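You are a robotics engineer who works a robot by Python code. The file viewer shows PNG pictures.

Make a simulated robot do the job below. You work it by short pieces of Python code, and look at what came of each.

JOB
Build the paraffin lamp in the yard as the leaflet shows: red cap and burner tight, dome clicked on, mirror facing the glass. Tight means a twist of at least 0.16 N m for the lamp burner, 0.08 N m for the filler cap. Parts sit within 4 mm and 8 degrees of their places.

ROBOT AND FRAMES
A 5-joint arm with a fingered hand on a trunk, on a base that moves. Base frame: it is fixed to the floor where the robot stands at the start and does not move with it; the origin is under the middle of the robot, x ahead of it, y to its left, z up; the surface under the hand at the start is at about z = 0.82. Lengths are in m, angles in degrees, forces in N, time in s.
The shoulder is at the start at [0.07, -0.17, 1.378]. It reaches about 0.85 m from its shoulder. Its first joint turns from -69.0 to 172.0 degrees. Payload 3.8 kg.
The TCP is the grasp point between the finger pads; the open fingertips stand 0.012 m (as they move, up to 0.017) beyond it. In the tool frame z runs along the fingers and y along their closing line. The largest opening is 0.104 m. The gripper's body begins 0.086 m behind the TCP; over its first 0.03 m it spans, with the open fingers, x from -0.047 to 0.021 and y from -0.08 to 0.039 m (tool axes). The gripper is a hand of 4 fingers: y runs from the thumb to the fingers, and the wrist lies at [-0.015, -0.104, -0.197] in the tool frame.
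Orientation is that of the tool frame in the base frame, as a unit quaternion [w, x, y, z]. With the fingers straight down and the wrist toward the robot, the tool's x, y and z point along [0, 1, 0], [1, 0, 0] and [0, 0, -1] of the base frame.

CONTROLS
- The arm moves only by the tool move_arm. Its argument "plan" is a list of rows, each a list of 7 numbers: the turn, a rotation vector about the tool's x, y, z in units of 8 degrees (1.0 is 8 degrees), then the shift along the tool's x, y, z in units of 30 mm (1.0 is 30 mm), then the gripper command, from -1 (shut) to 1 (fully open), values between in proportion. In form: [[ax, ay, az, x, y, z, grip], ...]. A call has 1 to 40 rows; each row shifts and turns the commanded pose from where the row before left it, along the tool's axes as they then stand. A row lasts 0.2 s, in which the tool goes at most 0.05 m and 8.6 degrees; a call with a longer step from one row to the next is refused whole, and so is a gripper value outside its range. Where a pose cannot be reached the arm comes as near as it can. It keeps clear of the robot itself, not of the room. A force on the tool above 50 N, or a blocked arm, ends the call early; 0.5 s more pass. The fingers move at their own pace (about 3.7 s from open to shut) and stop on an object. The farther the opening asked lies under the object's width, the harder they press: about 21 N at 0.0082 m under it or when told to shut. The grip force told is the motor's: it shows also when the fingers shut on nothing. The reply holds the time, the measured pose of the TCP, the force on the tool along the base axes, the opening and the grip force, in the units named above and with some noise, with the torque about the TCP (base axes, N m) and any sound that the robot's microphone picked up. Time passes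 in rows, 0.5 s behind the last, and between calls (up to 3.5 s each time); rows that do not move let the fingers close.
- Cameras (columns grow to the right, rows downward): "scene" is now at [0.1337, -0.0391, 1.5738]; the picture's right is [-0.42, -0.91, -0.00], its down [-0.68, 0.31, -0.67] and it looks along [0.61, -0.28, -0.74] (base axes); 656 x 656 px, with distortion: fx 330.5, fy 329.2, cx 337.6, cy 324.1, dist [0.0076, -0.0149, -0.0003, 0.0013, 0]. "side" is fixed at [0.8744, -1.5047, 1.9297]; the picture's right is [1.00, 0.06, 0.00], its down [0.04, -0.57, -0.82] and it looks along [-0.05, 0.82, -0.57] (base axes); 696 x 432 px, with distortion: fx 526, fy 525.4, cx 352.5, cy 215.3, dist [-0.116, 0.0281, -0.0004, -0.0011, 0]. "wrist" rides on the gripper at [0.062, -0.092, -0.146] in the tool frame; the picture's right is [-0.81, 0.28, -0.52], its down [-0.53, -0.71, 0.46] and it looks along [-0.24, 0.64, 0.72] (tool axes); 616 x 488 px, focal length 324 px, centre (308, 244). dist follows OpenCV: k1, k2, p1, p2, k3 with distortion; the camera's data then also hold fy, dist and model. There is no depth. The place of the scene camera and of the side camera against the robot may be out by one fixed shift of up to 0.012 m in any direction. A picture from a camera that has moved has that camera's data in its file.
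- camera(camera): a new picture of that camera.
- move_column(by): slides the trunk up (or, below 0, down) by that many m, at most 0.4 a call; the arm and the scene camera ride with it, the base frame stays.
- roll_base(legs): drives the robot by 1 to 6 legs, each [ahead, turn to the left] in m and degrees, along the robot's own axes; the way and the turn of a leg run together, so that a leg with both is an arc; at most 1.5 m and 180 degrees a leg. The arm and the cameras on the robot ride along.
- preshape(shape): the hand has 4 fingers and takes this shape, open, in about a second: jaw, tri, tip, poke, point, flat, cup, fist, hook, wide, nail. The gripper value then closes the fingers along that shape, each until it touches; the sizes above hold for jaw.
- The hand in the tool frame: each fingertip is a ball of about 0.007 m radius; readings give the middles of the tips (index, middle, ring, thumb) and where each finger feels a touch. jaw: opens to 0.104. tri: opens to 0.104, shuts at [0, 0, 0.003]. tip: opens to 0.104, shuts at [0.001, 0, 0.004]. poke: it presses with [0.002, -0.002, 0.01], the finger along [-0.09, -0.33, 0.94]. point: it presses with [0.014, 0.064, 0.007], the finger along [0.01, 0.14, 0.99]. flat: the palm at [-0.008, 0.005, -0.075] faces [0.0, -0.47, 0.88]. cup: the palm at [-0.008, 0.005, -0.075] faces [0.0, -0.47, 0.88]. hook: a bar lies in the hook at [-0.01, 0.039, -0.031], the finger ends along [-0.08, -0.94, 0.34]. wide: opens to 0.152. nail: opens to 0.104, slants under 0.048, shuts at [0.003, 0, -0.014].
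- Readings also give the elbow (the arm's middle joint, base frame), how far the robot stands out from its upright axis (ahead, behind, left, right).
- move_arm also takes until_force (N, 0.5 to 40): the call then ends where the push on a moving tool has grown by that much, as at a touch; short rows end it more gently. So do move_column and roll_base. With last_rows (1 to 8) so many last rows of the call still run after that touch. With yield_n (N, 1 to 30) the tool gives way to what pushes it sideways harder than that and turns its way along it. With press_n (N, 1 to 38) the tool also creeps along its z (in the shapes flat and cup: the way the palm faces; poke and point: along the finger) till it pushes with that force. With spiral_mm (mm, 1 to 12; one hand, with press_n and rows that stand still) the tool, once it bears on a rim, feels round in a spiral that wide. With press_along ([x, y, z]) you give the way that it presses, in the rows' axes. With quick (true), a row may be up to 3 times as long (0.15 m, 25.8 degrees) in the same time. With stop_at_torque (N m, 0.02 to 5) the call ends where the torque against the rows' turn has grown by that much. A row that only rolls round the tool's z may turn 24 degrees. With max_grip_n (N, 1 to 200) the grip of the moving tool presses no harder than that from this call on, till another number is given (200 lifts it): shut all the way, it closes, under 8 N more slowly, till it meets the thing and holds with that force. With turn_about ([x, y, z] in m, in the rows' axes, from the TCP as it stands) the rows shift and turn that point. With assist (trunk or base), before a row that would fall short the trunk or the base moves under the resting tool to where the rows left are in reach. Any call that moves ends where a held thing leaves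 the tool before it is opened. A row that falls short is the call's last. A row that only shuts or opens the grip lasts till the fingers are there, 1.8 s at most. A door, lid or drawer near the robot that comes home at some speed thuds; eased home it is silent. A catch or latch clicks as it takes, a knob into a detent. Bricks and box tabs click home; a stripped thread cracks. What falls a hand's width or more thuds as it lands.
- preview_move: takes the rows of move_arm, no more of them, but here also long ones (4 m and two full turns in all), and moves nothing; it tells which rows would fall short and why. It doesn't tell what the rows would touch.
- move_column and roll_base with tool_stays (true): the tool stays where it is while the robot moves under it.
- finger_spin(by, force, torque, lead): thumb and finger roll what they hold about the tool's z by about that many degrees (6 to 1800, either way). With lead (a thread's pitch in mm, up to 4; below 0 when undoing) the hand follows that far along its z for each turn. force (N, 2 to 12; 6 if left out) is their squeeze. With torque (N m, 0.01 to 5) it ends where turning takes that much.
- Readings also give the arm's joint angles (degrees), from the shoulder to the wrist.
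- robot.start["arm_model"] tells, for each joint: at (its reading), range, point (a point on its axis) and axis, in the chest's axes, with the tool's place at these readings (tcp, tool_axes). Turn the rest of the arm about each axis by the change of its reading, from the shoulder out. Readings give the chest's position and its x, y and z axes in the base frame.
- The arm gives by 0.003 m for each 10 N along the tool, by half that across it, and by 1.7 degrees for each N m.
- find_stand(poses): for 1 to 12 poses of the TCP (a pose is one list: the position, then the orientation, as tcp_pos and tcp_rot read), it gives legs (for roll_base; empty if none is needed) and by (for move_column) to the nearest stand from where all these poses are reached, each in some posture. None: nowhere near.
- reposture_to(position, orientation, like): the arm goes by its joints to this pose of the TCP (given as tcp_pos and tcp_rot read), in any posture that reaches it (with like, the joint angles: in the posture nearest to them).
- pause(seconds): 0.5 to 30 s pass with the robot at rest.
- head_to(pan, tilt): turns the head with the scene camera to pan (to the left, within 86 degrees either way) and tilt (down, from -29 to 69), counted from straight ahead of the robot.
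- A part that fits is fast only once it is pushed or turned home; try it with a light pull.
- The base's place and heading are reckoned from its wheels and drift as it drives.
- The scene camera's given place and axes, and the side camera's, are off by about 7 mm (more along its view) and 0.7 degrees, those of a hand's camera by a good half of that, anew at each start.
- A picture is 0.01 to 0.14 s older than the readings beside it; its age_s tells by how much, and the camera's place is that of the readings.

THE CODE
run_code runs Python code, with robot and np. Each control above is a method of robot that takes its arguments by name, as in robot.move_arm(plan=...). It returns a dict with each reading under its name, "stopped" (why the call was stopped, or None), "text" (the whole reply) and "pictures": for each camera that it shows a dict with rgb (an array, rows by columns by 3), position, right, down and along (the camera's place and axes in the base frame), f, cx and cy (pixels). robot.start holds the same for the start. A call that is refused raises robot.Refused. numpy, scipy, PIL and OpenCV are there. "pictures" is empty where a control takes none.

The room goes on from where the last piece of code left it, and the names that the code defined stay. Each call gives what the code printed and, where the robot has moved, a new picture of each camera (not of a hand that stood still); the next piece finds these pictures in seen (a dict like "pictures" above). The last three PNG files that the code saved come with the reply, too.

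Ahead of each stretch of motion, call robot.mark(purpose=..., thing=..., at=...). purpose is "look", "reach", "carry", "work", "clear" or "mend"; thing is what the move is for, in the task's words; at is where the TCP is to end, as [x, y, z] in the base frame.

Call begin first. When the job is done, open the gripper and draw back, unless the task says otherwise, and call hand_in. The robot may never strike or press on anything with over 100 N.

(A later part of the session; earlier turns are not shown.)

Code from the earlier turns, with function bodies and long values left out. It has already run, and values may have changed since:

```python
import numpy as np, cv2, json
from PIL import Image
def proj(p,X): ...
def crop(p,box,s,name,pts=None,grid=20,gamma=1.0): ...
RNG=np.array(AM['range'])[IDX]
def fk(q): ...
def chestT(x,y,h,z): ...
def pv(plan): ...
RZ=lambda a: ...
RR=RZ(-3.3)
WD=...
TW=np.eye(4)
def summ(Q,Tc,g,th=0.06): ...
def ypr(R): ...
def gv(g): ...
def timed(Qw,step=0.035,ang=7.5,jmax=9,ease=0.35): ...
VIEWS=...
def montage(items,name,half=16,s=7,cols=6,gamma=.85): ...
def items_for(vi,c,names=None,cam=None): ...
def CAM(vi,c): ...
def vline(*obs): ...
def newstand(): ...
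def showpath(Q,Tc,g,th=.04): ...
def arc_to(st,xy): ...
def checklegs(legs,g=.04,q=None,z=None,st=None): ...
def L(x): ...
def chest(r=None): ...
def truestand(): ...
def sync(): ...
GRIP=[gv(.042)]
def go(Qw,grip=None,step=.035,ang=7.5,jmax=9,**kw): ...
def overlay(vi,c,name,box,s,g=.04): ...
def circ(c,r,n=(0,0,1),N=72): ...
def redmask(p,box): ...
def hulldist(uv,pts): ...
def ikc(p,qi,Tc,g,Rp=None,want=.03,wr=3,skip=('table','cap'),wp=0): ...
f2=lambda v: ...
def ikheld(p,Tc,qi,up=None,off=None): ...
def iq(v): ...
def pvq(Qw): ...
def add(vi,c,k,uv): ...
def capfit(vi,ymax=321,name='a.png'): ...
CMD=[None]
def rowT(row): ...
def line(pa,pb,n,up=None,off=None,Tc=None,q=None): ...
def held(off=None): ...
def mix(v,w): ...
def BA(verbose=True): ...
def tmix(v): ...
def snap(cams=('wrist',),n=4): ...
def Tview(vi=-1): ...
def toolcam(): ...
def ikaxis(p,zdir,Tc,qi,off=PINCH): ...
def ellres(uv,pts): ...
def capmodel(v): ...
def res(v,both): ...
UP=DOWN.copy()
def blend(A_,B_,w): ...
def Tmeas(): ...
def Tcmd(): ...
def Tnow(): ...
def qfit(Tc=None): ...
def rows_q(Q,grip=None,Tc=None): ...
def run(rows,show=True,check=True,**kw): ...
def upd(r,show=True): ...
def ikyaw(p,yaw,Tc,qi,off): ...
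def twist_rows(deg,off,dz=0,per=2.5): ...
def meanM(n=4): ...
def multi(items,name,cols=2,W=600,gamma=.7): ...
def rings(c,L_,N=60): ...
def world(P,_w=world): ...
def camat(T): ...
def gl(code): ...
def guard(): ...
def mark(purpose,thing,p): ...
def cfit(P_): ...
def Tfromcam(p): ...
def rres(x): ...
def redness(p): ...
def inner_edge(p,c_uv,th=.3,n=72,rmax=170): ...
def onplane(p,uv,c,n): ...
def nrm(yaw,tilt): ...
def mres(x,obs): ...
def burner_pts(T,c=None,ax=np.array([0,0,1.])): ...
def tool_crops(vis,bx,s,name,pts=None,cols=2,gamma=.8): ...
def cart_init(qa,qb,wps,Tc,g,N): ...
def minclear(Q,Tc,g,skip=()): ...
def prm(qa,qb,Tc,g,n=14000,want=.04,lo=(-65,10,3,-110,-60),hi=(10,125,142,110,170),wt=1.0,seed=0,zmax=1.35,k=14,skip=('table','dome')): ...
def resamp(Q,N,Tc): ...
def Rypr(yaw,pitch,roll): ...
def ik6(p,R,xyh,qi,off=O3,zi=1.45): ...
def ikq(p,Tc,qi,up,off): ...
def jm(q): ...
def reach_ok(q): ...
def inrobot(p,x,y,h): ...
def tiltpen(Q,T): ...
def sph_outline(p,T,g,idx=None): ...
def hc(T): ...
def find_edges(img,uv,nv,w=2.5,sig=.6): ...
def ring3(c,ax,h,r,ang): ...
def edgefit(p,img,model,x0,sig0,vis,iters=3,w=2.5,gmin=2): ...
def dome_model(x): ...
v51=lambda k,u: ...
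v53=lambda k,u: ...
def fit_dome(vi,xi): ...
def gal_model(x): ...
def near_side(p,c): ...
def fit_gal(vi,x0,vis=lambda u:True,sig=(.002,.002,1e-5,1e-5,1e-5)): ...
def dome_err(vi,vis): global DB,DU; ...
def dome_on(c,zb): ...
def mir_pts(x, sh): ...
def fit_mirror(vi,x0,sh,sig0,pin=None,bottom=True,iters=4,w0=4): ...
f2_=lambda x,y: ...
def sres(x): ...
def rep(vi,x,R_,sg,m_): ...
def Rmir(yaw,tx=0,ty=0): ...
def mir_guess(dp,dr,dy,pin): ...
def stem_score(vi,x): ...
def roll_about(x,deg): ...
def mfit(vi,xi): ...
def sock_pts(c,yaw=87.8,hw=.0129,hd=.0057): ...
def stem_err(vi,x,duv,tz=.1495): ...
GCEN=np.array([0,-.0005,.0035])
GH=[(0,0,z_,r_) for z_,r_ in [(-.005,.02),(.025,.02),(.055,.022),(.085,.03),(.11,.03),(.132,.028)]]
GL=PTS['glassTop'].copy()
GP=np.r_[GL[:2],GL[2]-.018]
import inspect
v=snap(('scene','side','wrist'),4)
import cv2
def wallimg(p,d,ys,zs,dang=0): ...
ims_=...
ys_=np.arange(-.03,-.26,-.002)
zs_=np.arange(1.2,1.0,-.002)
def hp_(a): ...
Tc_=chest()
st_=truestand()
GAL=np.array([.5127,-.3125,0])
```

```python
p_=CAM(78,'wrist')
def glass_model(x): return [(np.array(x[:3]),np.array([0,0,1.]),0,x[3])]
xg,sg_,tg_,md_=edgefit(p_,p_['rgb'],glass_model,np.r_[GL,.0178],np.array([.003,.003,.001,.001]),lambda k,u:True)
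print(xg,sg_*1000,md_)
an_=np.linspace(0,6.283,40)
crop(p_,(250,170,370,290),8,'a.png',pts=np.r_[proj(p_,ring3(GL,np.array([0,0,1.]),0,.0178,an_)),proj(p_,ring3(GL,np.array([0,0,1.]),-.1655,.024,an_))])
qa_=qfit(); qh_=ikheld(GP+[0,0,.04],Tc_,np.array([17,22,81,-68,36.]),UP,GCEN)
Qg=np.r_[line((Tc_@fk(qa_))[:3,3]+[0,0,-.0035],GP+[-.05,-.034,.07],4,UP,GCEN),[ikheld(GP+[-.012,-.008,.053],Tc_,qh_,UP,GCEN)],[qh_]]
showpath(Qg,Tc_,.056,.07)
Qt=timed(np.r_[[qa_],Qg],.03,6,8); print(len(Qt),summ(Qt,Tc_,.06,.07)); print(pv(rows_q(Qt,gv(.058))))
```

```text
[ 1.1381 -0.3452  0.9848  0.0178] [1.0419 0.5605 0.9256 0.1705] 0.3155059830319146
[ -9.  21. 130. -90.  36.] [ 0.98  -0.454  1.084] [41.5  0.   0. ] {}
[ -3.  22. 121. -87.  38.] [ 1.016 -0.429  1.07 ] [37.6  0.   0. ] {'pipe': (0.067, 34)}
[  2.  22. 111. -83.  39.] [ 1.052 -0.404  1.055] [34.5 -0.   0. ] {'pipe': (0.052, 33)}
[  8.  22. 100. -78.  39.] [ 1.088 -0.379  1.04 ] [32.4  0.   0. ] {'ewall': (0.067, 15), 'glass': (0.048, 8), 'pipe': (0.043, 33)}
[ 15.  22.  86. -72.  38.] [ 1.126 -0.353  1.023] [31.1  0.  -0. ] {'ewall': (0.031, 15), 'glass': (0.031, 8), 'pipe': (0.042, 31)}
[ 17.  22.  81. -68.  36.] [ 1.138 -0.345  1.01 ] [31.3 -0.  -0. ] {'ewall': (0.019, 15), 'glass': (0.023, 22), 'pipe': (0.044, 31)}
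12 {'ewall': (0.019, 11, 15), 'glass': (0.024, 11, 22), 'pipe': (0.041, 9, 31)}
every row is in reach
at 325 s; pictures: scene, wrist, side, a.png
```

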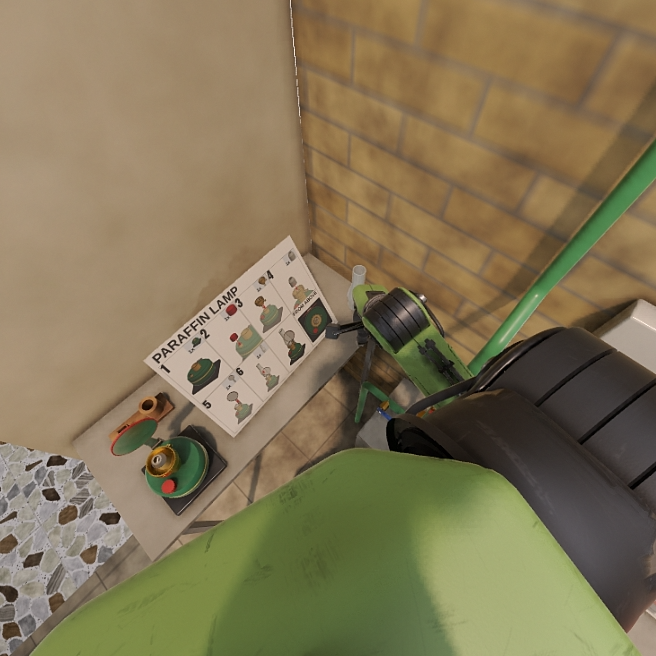

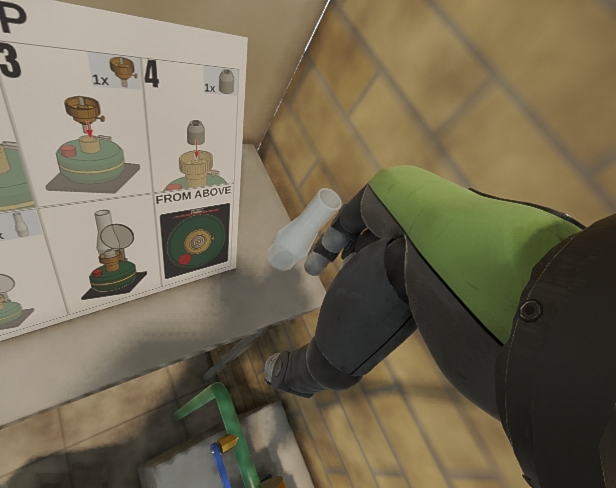

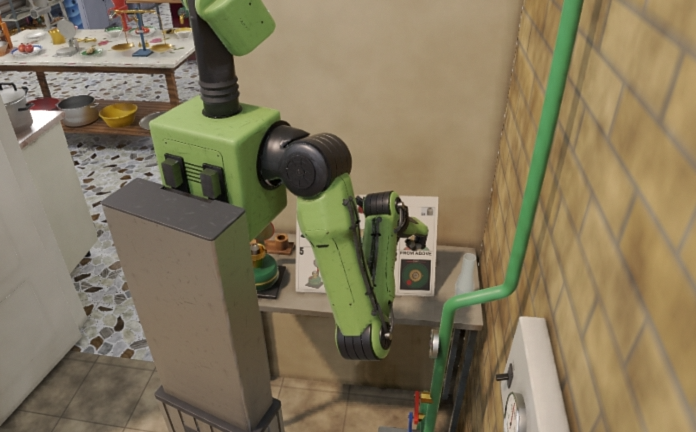

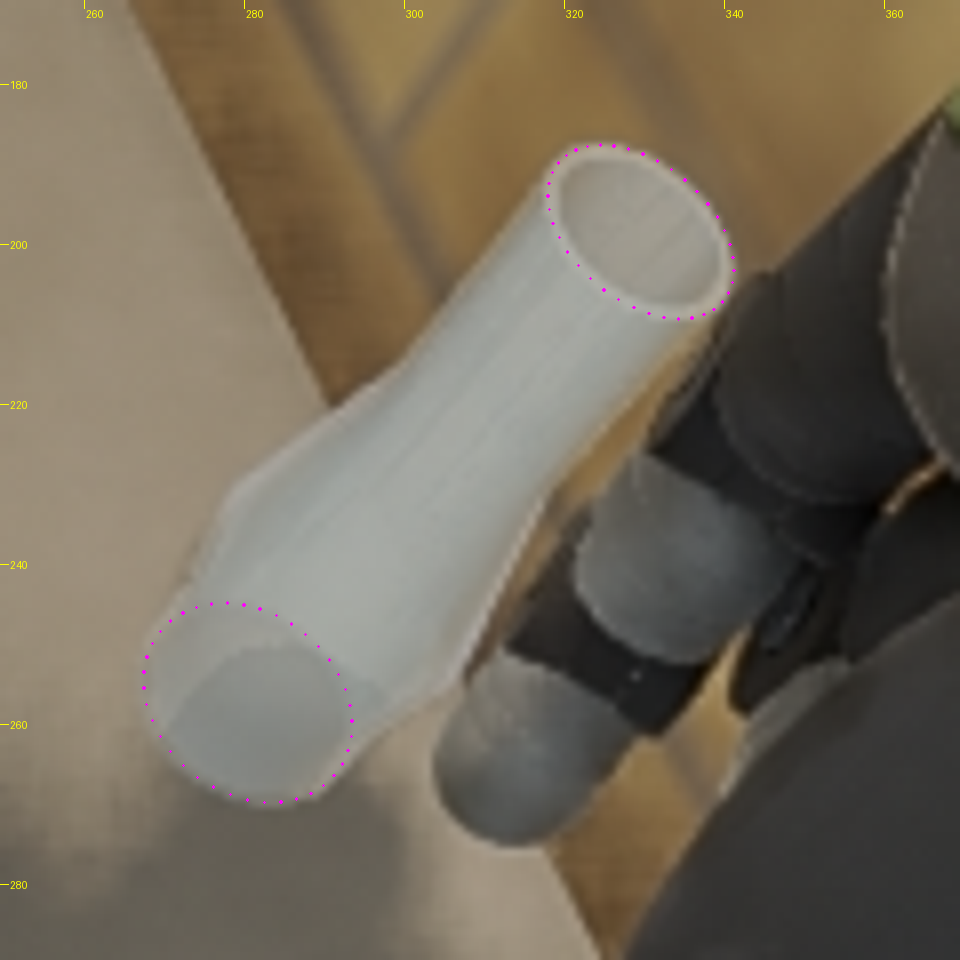

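```python
mark('reach','glass chimney',GP+[0,0,.0035])
r=run(rows_q(Qt,GRIP[0]))
v=snap(('wrist','scene'),4)
p_=CAM(-1,'wrist')
crop(p_,(190,220,370,400),5,'a.png',pts=np.r_[proj(p_,ring3(GL,np.array([0,0,1.]),0,.0178,an_)),proj(p_,ring3(GL,np.array([0,0,1.]),-.1655,.024,an_))])
```

```text
{'stopped': None, 't': 327.6, 'wrist_force': [0.2, 0.0, 0.3], 'ft_torque': [-0.02, -0.02, -0.01], 'finger_gap': 0.0555, 'gripper_force': 0.0, 'fingertips': [[0.0002, 0.0351, 0.0036], [-0.0096, -0.0051, -0.0468], [-0.0259, -0.0069, -0.0559], [-0.0001, -0.0359, 0.0033]], 'joint angles': [17.3, 22.0, 0.0, 80.5, 0.0, -68.1, 36.5], "joints allow a turn about the tool's z of": [0.0, 0.0]}
   map tcp [ 1.1382 -0.3444  1.0105] [31.1 -0.3 -0.1] err [-0.   0.8  0.2]
view 79
at 328 s; pictures: scene, wrist, side, a.png
```

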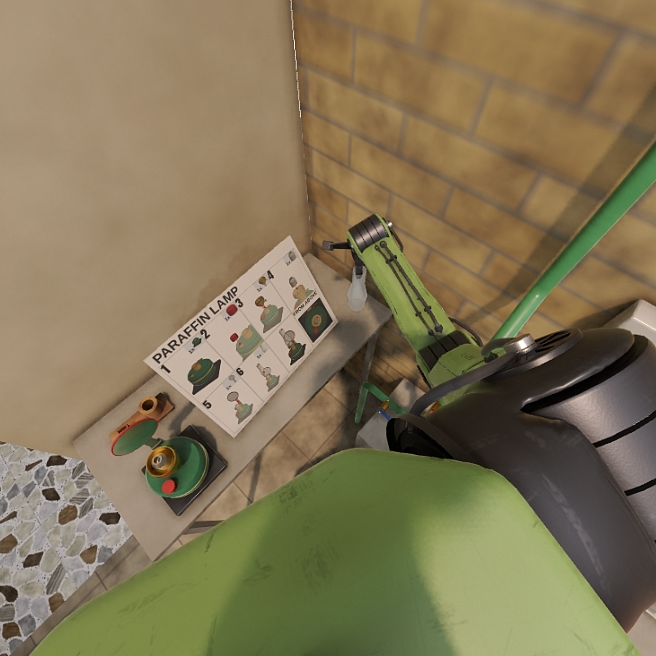

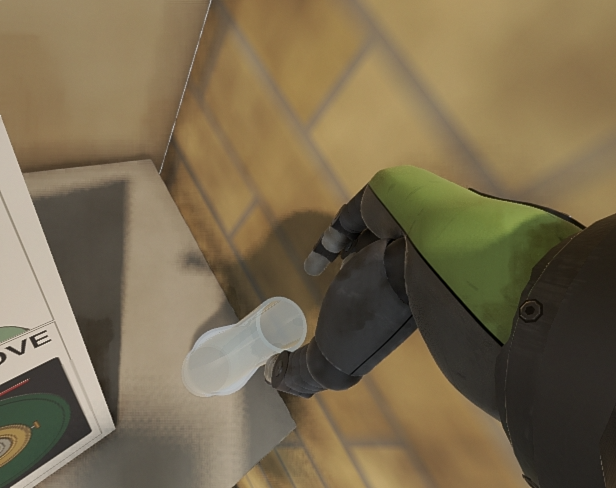

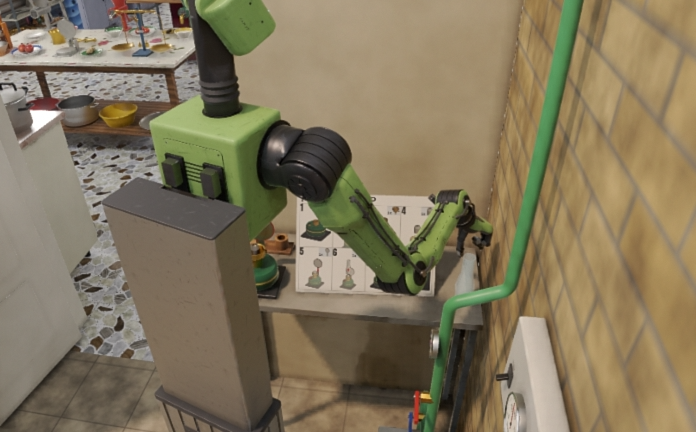

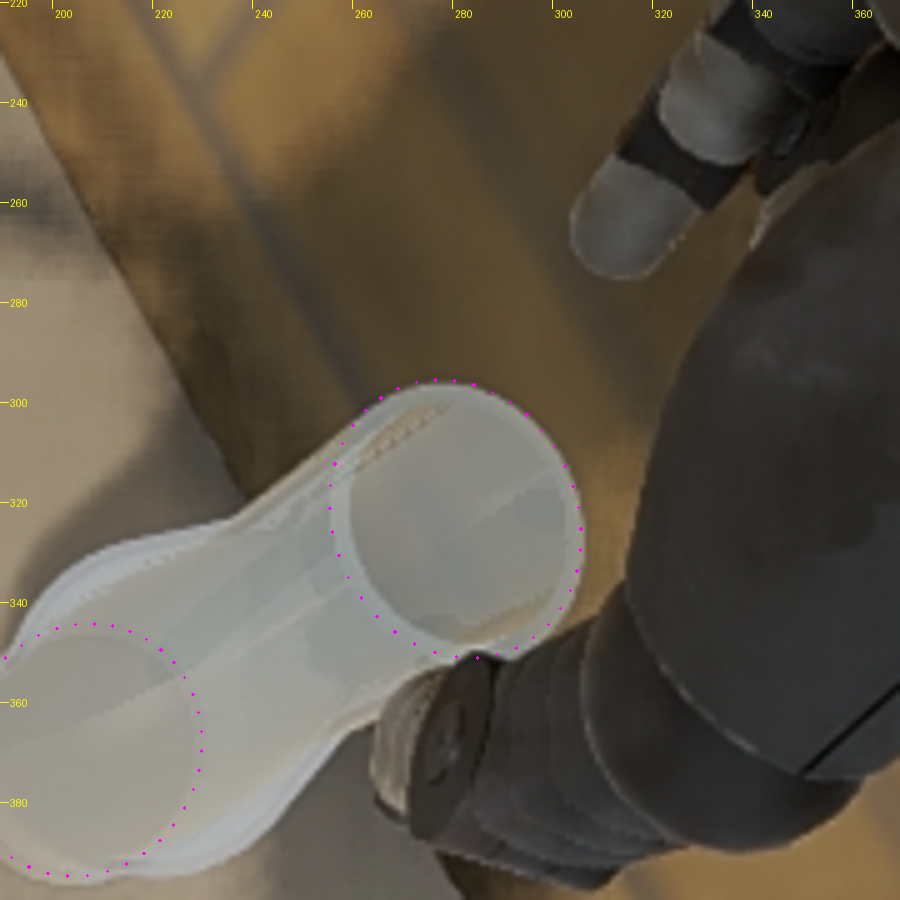

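```python
xg,sg_,tg_,md_=edgefit(p_,p_['rgb'],glass_model,np.r_[GL,.0178],np.array([.002,.002,.0007,.0005]),lambda k,u:(u[0]>268 and u[1]<320) or (u[0]>294 and u[1]<346))
print(xg,sg_*1000,md_)
Tn_=Tnow(); Tcam_=Tfromcam(p_); print('cam-derived tcp',Tcam_[:3,3],'glass in tool',Tcam_[:3,:3].T@(xg[:3]-Tcam_[:3,3]))
Tc_=chest(); Tq_=Tc_@fk(qfit()); print('cmd',Tcmd()[:3,3],Tq_[:3,3],ypr(Tq_))
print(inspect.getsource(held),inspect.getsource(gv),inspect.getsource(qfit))
```

```text
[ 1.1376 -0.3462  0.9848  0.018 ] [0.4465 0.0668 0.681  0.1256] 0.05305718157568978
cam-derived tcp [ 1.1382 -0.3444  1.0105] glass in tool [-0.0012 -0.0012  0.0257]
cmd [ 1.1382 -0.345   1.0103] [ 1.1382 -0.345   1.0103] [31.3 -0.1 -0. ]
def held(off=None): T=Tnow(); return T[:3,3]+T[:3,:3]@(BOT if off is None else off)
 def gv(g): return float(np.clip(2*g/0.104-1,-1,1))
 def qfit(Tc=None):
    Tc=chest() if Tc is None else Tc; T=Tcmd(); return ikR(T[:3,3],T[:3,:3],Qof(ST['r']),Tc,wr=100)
at 328 s; pictures: none, as the robot has not moved
```

```python
GL=np.array([1.1377,-.3465,.9848]); GP=GL-[0,0,.018]; WD['glass']=GL[:2].copy()
Qd=line(Tcmd()[:3,3]+Tcmd()[:3,:3]@GCEN,GP,4,UP,GCEN)
Qt=timed(np.r_[[qfit()],Qd],.012,5,6); print(len(Qt),summ(Qt,Tc_,.05,.05))
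rows_=rows_q(Qt,GRIP[0])
for i_,g_ in zip(range(-3,0),(.052,.048,.048)): rows_[i_][6]=gv(g_)
r=run(rows_)
v=snap(('wrist',),4); p_=CAM(-1,'wrist')
crop(p_,(200,220,380,400),5,'a.png',pts=np.r_[proj(p_,ring3(GL,np.array([0,0,1.]),0,.018,an_)),proj(p_,ring3(GL,np.array([0,0,1.]),-.1655,.024,an_))])
```

```text
7 {'ewall': (0.019, 6, 15), 'glass': (0.004, 4, 22), 'pipe': (0.044, 0, 31)}
{'stopped': None, 't': 329.3, 'wrist_force': [0.2, 0.6, 0.6], 'ft_torque': [-0.01, 0.02, 0.0], 'finger_gap': 0.0471, 'gripper_force': 0.0, 'fingertips': [[0.0002, 0.0296, 0.0041], [-0.0096, -0.0051, -0.0468], [-0.0249, -0.006, -0.0553], [-0.0008, -0.0321, 0.0026]], 'joint angles': [16.8, 20.8, 0.0, 73.2, 0.0, -59.2, 34.5], "joints allow a turn about the tool's z of": [0.0, 0.0]}
   map tcp [ 1.1392 -0.345   0.9705] [33.7 -0.   0.1] err [1.1 1.2 0.2]
view 80
at 329 s; pictures: scene, wrist, side, a.png
```

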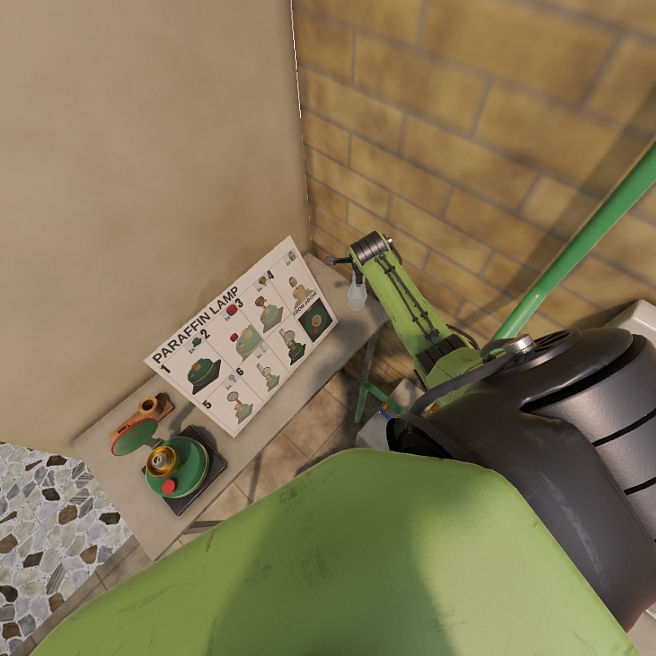

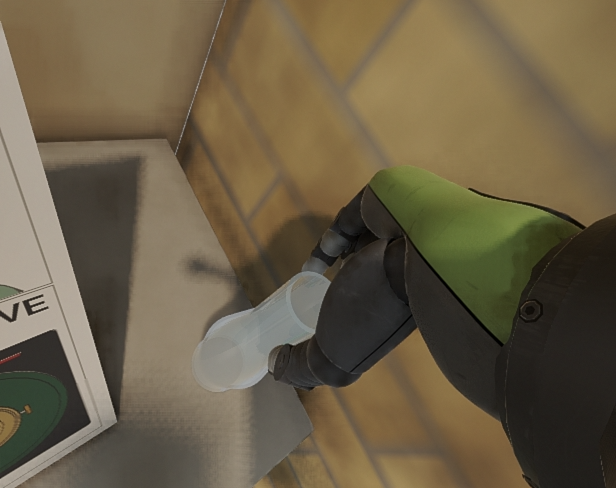

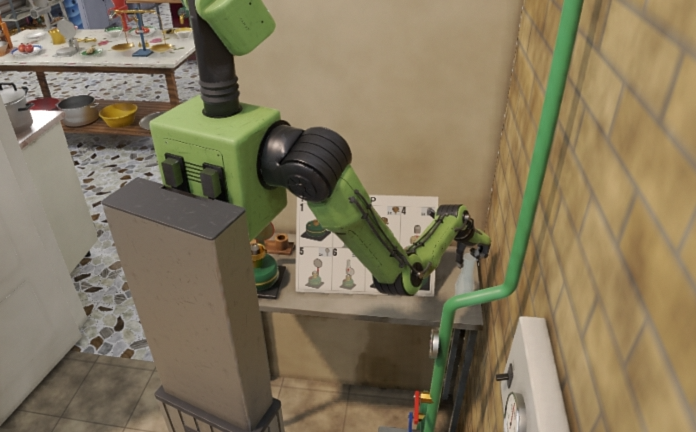

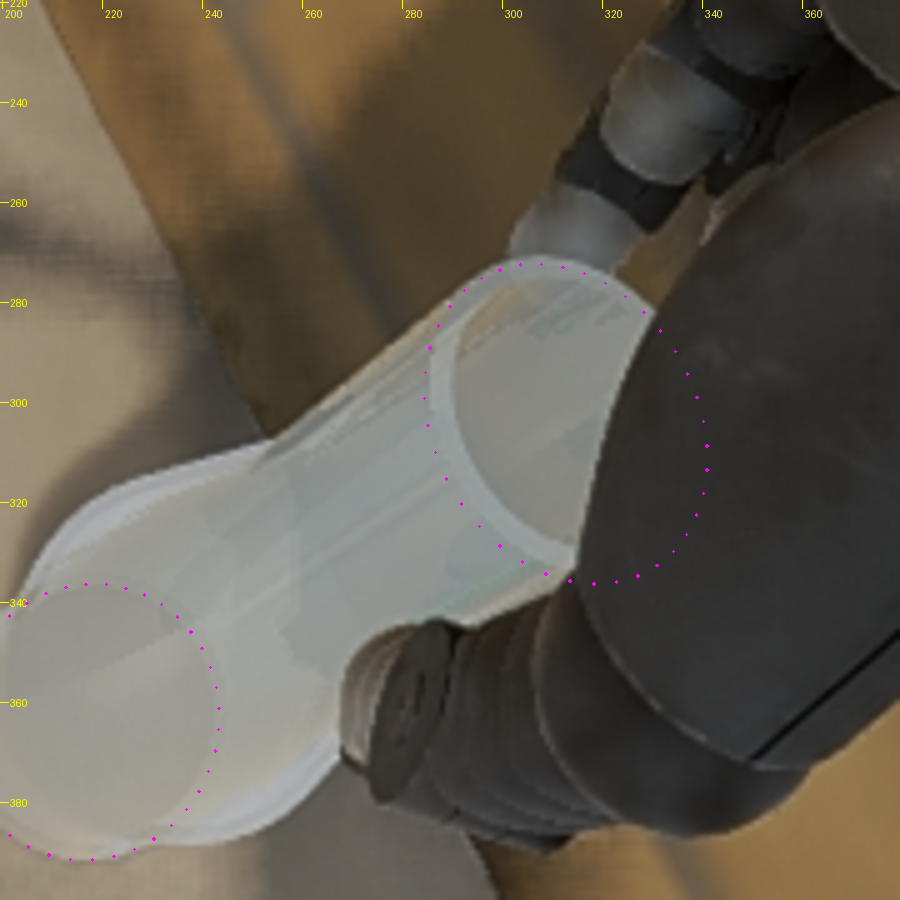

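```python
tc_=toolcam()
def gtool_model(x):
    ax=np.array([x[3],x[4],1.]); ax/=np.linalg.norm(ax); c=np.array(x[:3])
    return [(c,ax,0,.018),(c,ax,0,x[5]),(c,ax,.1655,x[6])]
def gvis(k,u):
    if k==0: return 292<u[0]<326 and u[1]<285
    if k==1: return u[0]<312 and u[1]>285
    return (u[0]<203 and u[1]>345) or (u[1]>383 and u[0]<226)
xt0,sg_,tg_,md_=edgefit(tc_,VIEWS[-1]['wrist']['rgb'],gtool_model,np.array([0,-.0005,-.0145,0,0,.0153,.024]),np.array([.002,.002,.0005,.01,.01,.001,.0005]),gvis,w=3)
print(xt0,sg_*1000,md_)
assert abs(xt0[0])<.002 and abs(xt0[1]+.0005)<.0025
r=run([[0,0,0,0,0,0,-1]],check=False,max_grip_n=7.5)
v=snap(('wrist',),4)
xt1,sg_,tg_,md_=edgefit(tc_,v['wrist']['rgb'],gtool_model,xt0,np.array([.002,.002,.0005,.02,.02,1e-5,1e-5]),gvis,w=3); print(xt1,sg_*1000,md_)
crop(v['wrist'],(180,220,380,420),4.5,'a.png',pts=np.concatenate([proj(tc_,ring3(*m,an_)) for m in gtool_model(xt1)]))
```

```text
[-0.0004 -0.0012 -0.0148 -0.0013  0.0011  0.0154  0.0249] [0.236  0.3847 0.4673 1.4494 2.2373 0.1744 0.2438] 0.0826866117767144
{'stopped': None, 't': 330.8, 'wrist_force': [-0.5, 0.0, -0.8], 'mean force': [-0.07, 0.1, 0.07], 'ft_torque': [0.02, -0.02, 0.01], 'finger_gap': 0.033, 'gripper_force': 7.9, 'fingertips': [[-0.0004, 0.0222, 0.0047], [-0.0089, -0.0026, -0.0523], [-0.0248, -0.0071, -0.0585], [0.0004, -0.0243, 0.0033]], 'touch': [[-0.0002, 0.0174, 0.0032], None, None, [0.0011, -0.018, 0.0033]], 'joint angles': [16.7, 20.8, 0.0, 73.2, 0.0, -59.2, 34.5], "joints allow a turn about the tool's z of": [0.0, 0.0]}
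   map tcp [ 1.1394 -0.3452  0.9706] [33.6 -0.   0. ] err [1.  0.6 0.2]
view 81
[ 0.     -0.0002 -0.0152  0.0019 -0.0047  0.0154  0.0249] [0.117  0.2563 0.3825 0.7083 1.154  0.01   0.01  ] 0.08403848989555877
at 331 s; pictures: scene, wrist, side, a.png
```

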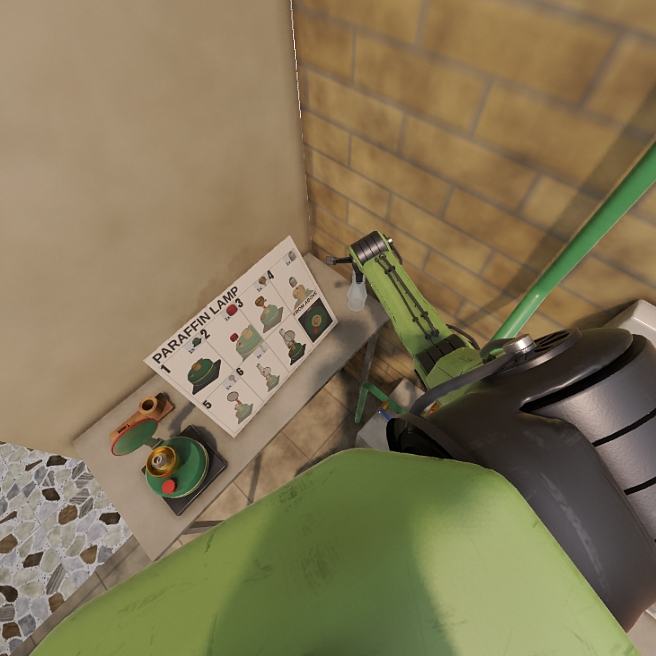

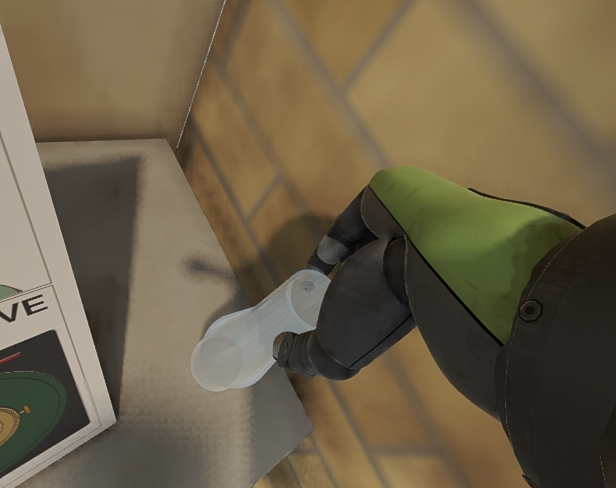

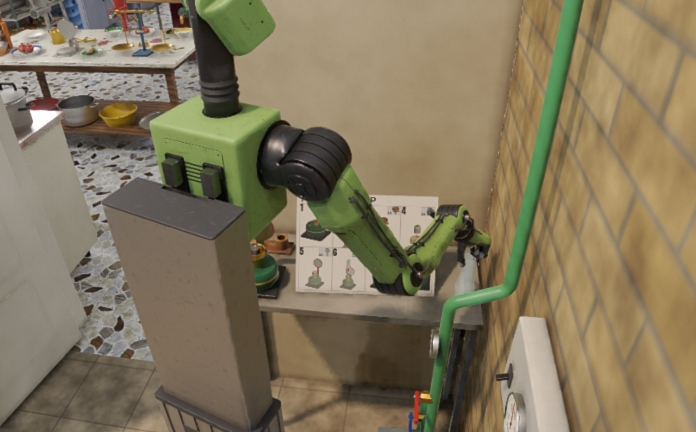

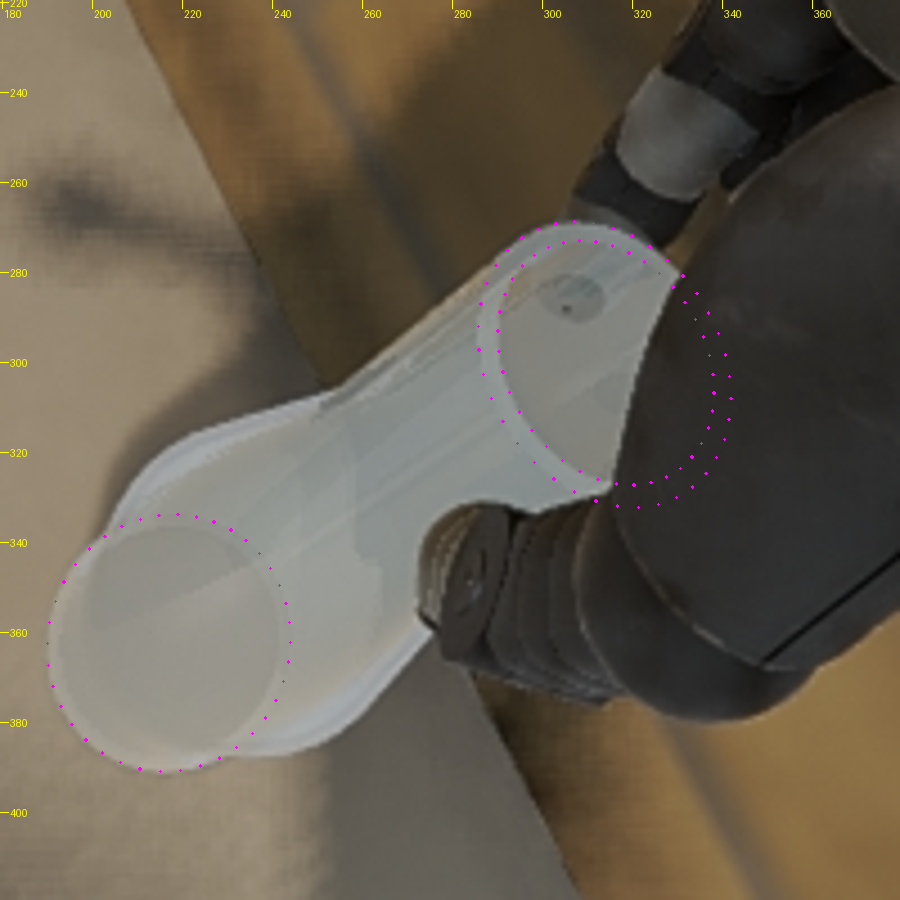

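```python
WD['glass']=None; HELD=list(GH)
st_=truestand(); Tc_=chest(); HD=119.5
T2=chestT(st_[0],st_[1],HD,st_[3])
qph=ikheld(GAL+[0,0,1.137],T2,np.array([-2,-1,141,-101,-1.]),UP,GCEN)
pe_=(Tc_@fk(qph))[:3,3]-[0,0,.0035]; print(qph,pe_)
p0_=Tcmd()[:3,3]+Tcmd()[:3,:3]@GCEN
wp_=np.array([p0_,p0_+[-.001,0,.012],p0_+[-.006,-.003,.03],p0_+[-.03,-.017,.06],(1.05,-.40,1.06),(.97,-.43,1.095),pe_])
Qc=[qfit()]
for w_ in wp_[1:]: Qc.append(ikheld(w_,Tc_,Qc[-1],UP,GCEN))
Qc=np.array(Qc); showpath(Qc,Tc_,.036,.07)
Qt=timed(Qc,.02,5,5); print(len(Qt),summ(Qt,Tc_,.036,.07),pv(rows_q(Qt,-1)))
print(checklegs([[0,HD-st_[2]]],.036,qph))
mark('carry','glass chimney',GAL+[0,0,1.091])
Q1_=timed(Qc[:3],.01,5,5)
r=run(rows_q(Q1_,-1))
v=snap(('wrist',),4)
xt2,sg_,tg_,md_=edgefit(tc_,v['wrist']['rgb'],gtool_model,xt1,np.array([.002,.002,.002,.02,.02,1e-5,1e-5]),gvis,w=3); print(xt2,sg_*1000,md_)
crop(v['wrist'],(180,220,380,420),4.5,'a.png',pts=np.concatenate([proj(tc_,ring3(*m,an_)) for m in gtool_model(xt2)]))
```

```text
[  -1.9122   -1.4542  140.3647 -101.4779   -2.4011] [ 0.8661 -0.4137  1.137 ]
[ 17.  21.  73. -59.  34.] [ 1.139 -0.346  0.97 ] [33.7 -0.   0. ] {'leaf': (0.059, 28), 'ewall': (0.018, 15), 'pipe': (0.048, 37), 'table': (-0.008, 29)}
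[ 17.  21.  76. -62.  35.] [ 1.138 -0.346  0.982] [33. -0.  0.] {'leaf': (0.059, 29), 'ewall': (0.019, 15), 'pipe': (0.046, 37), 'table': (0.004, 29)}
[ 16.  22.  81. -66.  36.] [ 1.133 -0.349  1.   ] [32.2 -0.   0. ] {'leaf': (0.057, 29), 'ewall': (0.024, 15), 'pipe': (0.044, 37), 'table': (0.022, 29)}
[ 12.  22.  93. -75.  38.] [ 1.109 -0.363  1.03 ] [31.9  0.   0. ] {'leaf': (0.049, 29), 'ewall': (0.047, 15), 'pipe': (0.042, 37), 'table': (0.052, 29)}
[  3.  22. 112. -85.  39.] [ 1.05  -0.4    1.063] [34.7 -0.  -0. ] {'pipe': (0.052, 39)}
[ -4.  17. 130. -93.  30.] [ 0.97  -0.43   1.098] [45.5 -0.   0. ] {}
[  -2.   -1.  140. -101.   -2.] [ 0.866 -0.413  1.14 ] [70.5  0.   0. ] {}
22 {'leaf': (0.049, 5, 29), 'ewall': (0.018, 0, 15), 'pipe': (0.042, 4, 37), 'table': (-0.008, 0, 29)} every row is in reach
end [  0.5823  -0.7349 119.5   ] base [0.1151 0.0479 0.0377] {'leaf': (0.027, 7, 29), 'prop': (0.049, 5, 29), 'tank': (0.015, 10, 29), 'mirror': (0.025, 9, 28)}
[ 0.5124 -0.3121  1.1405]
{'stopped': None, 't': 332.3, 'wrist_force': [0.2, 0.5, -1.0], 'ft_torque': [-0.03, 0.02, 0.05], 'finger_gap': 0.0324, 'gripper_force': 7.4, 'fingertips': [[-0.0004, 0.0222, 0.0047], [-0.0093, -0.0033, -0.057], [-0.0247, -0.0049, -0.0649], [-0.0007, -0.0233, 0.0031]], 'touch': [[-0.0018, 0.0165, 0.0037], None, None, [0.0017, -0.0182, 0.0037]], 'joint angles': [15.4, 21.7, 0.0, 81.2, 0.0, -66.3, 36.2], "joints allow a turn about the tool's z of": [0.0, 0.0]}
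   map tcp [ 1.1321 -0.3488  0.9991] [32.3 -0.1 -0.1] err [-0.6 -0.1 -1.3]
view 82
[-0.0001 -0.0004 -0.0154 -0.0061 -0.0063  0.0154  0.0249] [0.1355 0.2956 0.4492 0.7126 1.2849 0.01   0.01  ] 0.07994564613234433
at 332 s; pictures: scene, wrist, side, a.png
```

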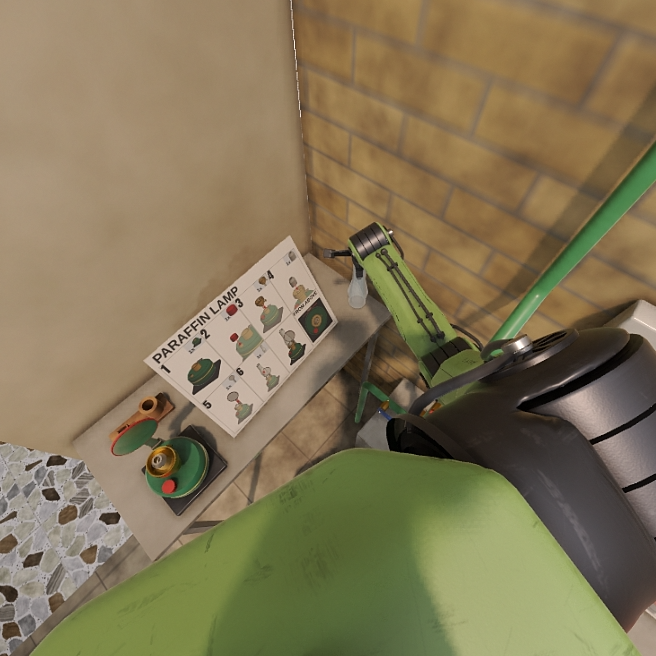

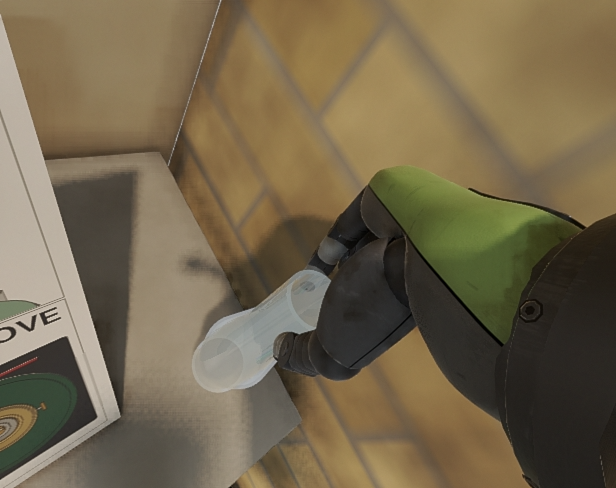

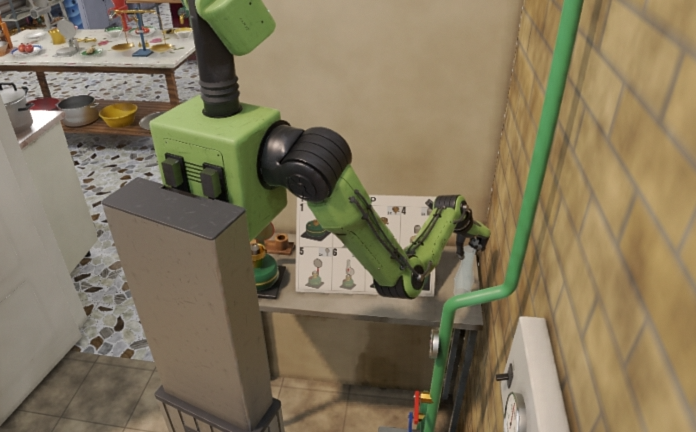

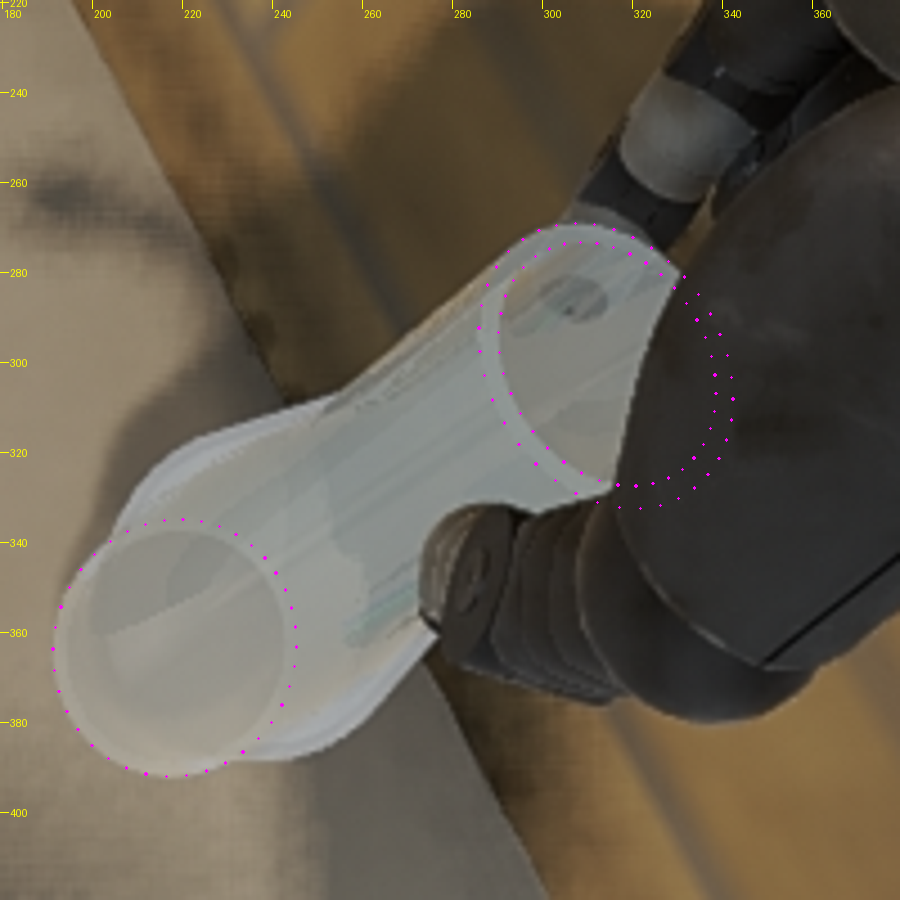

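```python
Q2_=timed(np.r_[[qfit()],Qc[3:]],.02,5,5,ease=.25); print(len(Q2_),summ(Q2_,chest(),.036,.07))
r=run(rows_q(Q2_,-1))
v=snap(('wrist','scene'),4)
xt3,sg_,tg_,md_=edgefit(tc_,v['wrist']['rgb'],gtool_model,xt2,np.array([.002,.002,.002,.02,.02,1e-5,1e-5]),gvis,w=3); print(xt3,sg_*1000,md_)
crop(v['wrist'],(180,220,380,420),4.5,'a.png',pts=np.concatenate([proj(tc_,ring3(*m,an_)) for m in gtool_model(xt3)]))
print(truestand()); print(checklegs([[0,HD-truestand()[2]]],.036))
```

```text
22 {'leaf': (0.049, 5, 29), 'ewall': (0.024, 0, 15), 'pipe': (0.042, 3, 37), 'table': (0.022, 0, 29)}
{'stopped': None, 't': 336.8, 'wrist_force': [-0.8, 0.2, -1.5], 'ft_torque': [-0.01, -0.01, 0.01], 'finger_gap': 0.0323, 'gripper_force': 7.4, 'fingertips': [[-0.0004, 0.0222, 0.0047], [-0.0093, -0.0033, -0.057], [-0.0247, -0.0049, -0.0649], [-0.0007, -0.0233, 0.0031]], 'touch': [[-0.001, 0.0175, 0.0035], None, None, [0.0012, -0.0184, 0.0037]], 'joint angles': [-2.0, -1.4, 0.0, 140.2, 0.0, -101.0, -2.4], "joints allow a turn about the tool's z of": [0.0, 0.0]}
   map tcp [ 0.8665 -0.4118  1.1398] [70.5  0.1  0. ] err [ 0.1  1.1 -0.7]
view 83
[-0.0003 -0.0001 -0.0149 -0.0068 -0.0063  0.0154  0.0249] [0.1666 0.3573 0.5577 0.8284 1.5167 0.01   0.01  ] 0.09650735877131282
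[ 0.5823 -0.7344 68.6536  1.4861]
end [  0.5823  -0.7344 119.5   ] base [0.1147 0.0484 0.0377] {'leaf': (0.025, 7, 29), 'prop': (0.047, 5, 29), 'tank': (0.016, 10, 29), 'mirror': (0.023, 9, 28)}
[ 0.5122 -0.3105  1.1407]
at 337 s; pictures: scene, wrist, side, a.png
```

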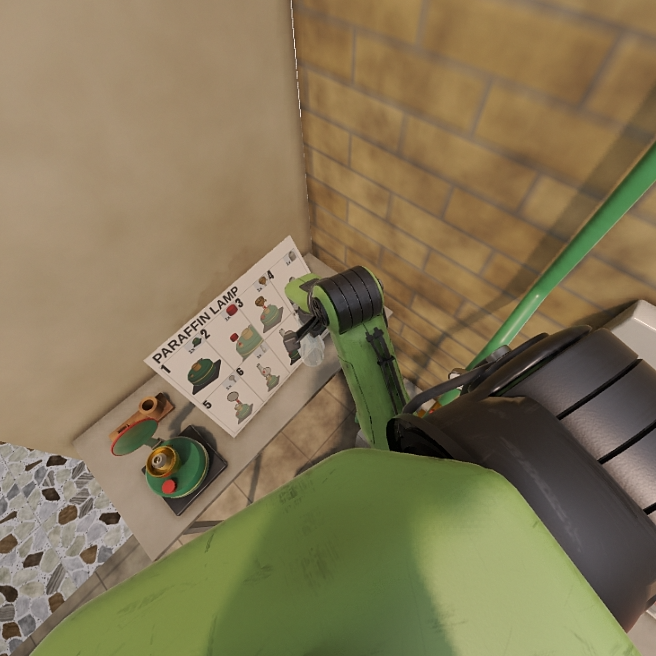

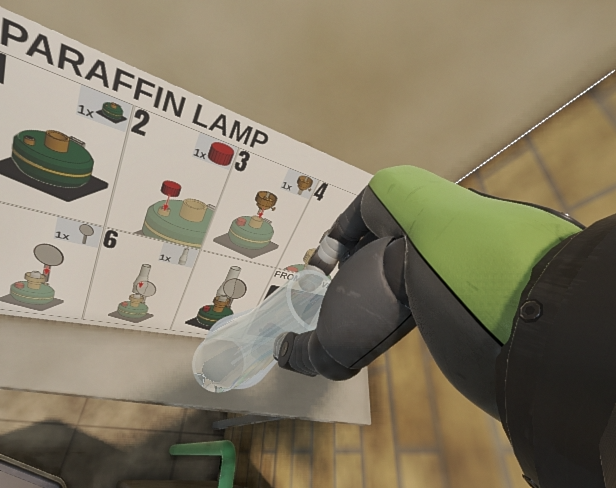

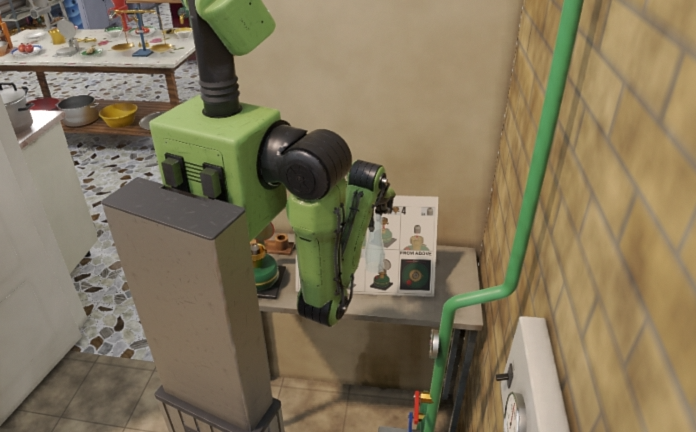

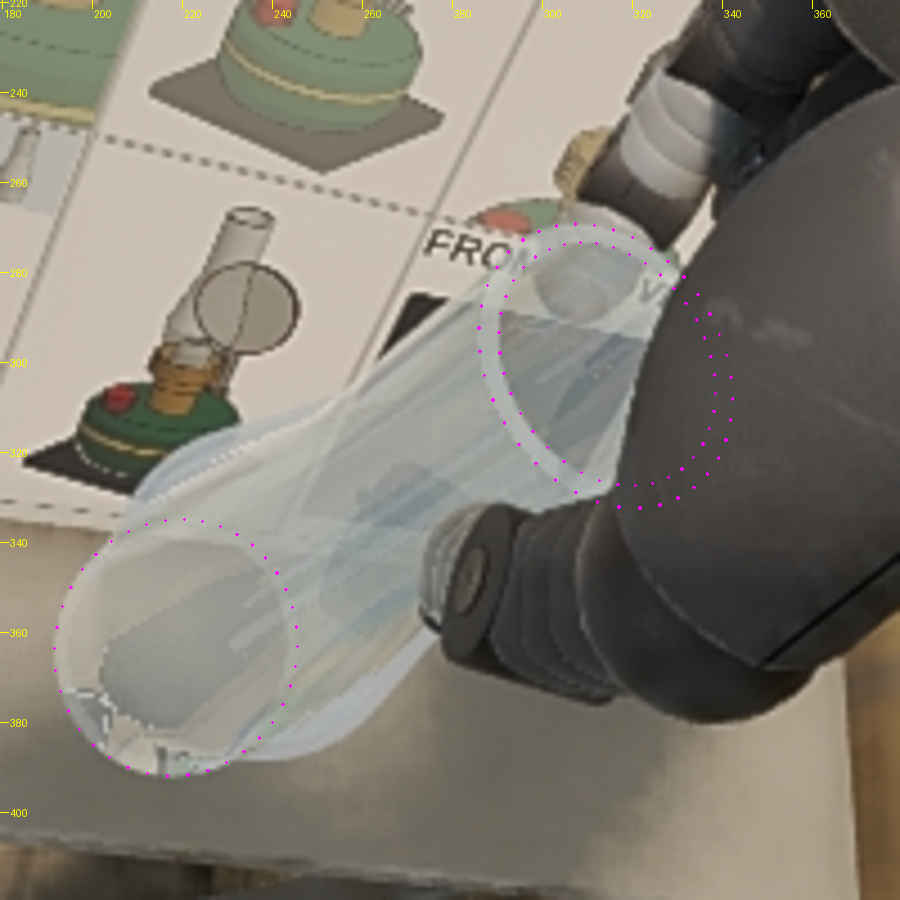

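```python
r=upd(robot.roll_base(legs=[[0,round(HD-truestand()[2],1)]])); CMD[0]=None
newstand(); v=snap(('wrist','scene'),5); vi_=len(VIEWS)-1
print(truestand(),Tnow()[:3,3])
LM=['leafTL','leafTR','leafBL','leafBR','leafbase','tableSW','tableNE','wick2','sock2']
meta=montage(items_for(vi_,'scene',LM,CAM(vi_,'scene'))+items_for(vi_,'wrist',LM,CAM(vi_,'wrist')),'a.png')
crop(v['wrist'],(120,220,380,480),3.6,'b.png')
```

```text
{'stopped': None, 't': 340.0, 'wrist_force': [-1.0, 0.2, -1.1], 'ft_torque': [-0.02, 0.0, -0.02], 'finger_gap': 0.0298, 'gripper_force': 7.3, 'fingertips': [[0.0017, 0.0218, 0.004], [-0.0093, -0.0033, -0.057], [-0.0245, -0.0046, -0.0652], [-0.0007, -0.023, 0.003]], 'touch': [[-0.0005, 0.0181, 0.0037], None, None, [-0.0002, -0.0173, 0.0033]], 'joint angles': [-2.0, -1.4, 0.0, 140.2, 0.0, -101.0, -2.7]}
view 84
[  0.5811  -0.7326 119.9476   1.4861] [ 0.5085 -0.3099  1.1403]
at 340 s; pictures: scene, wrist, side, a.png, b.png
```

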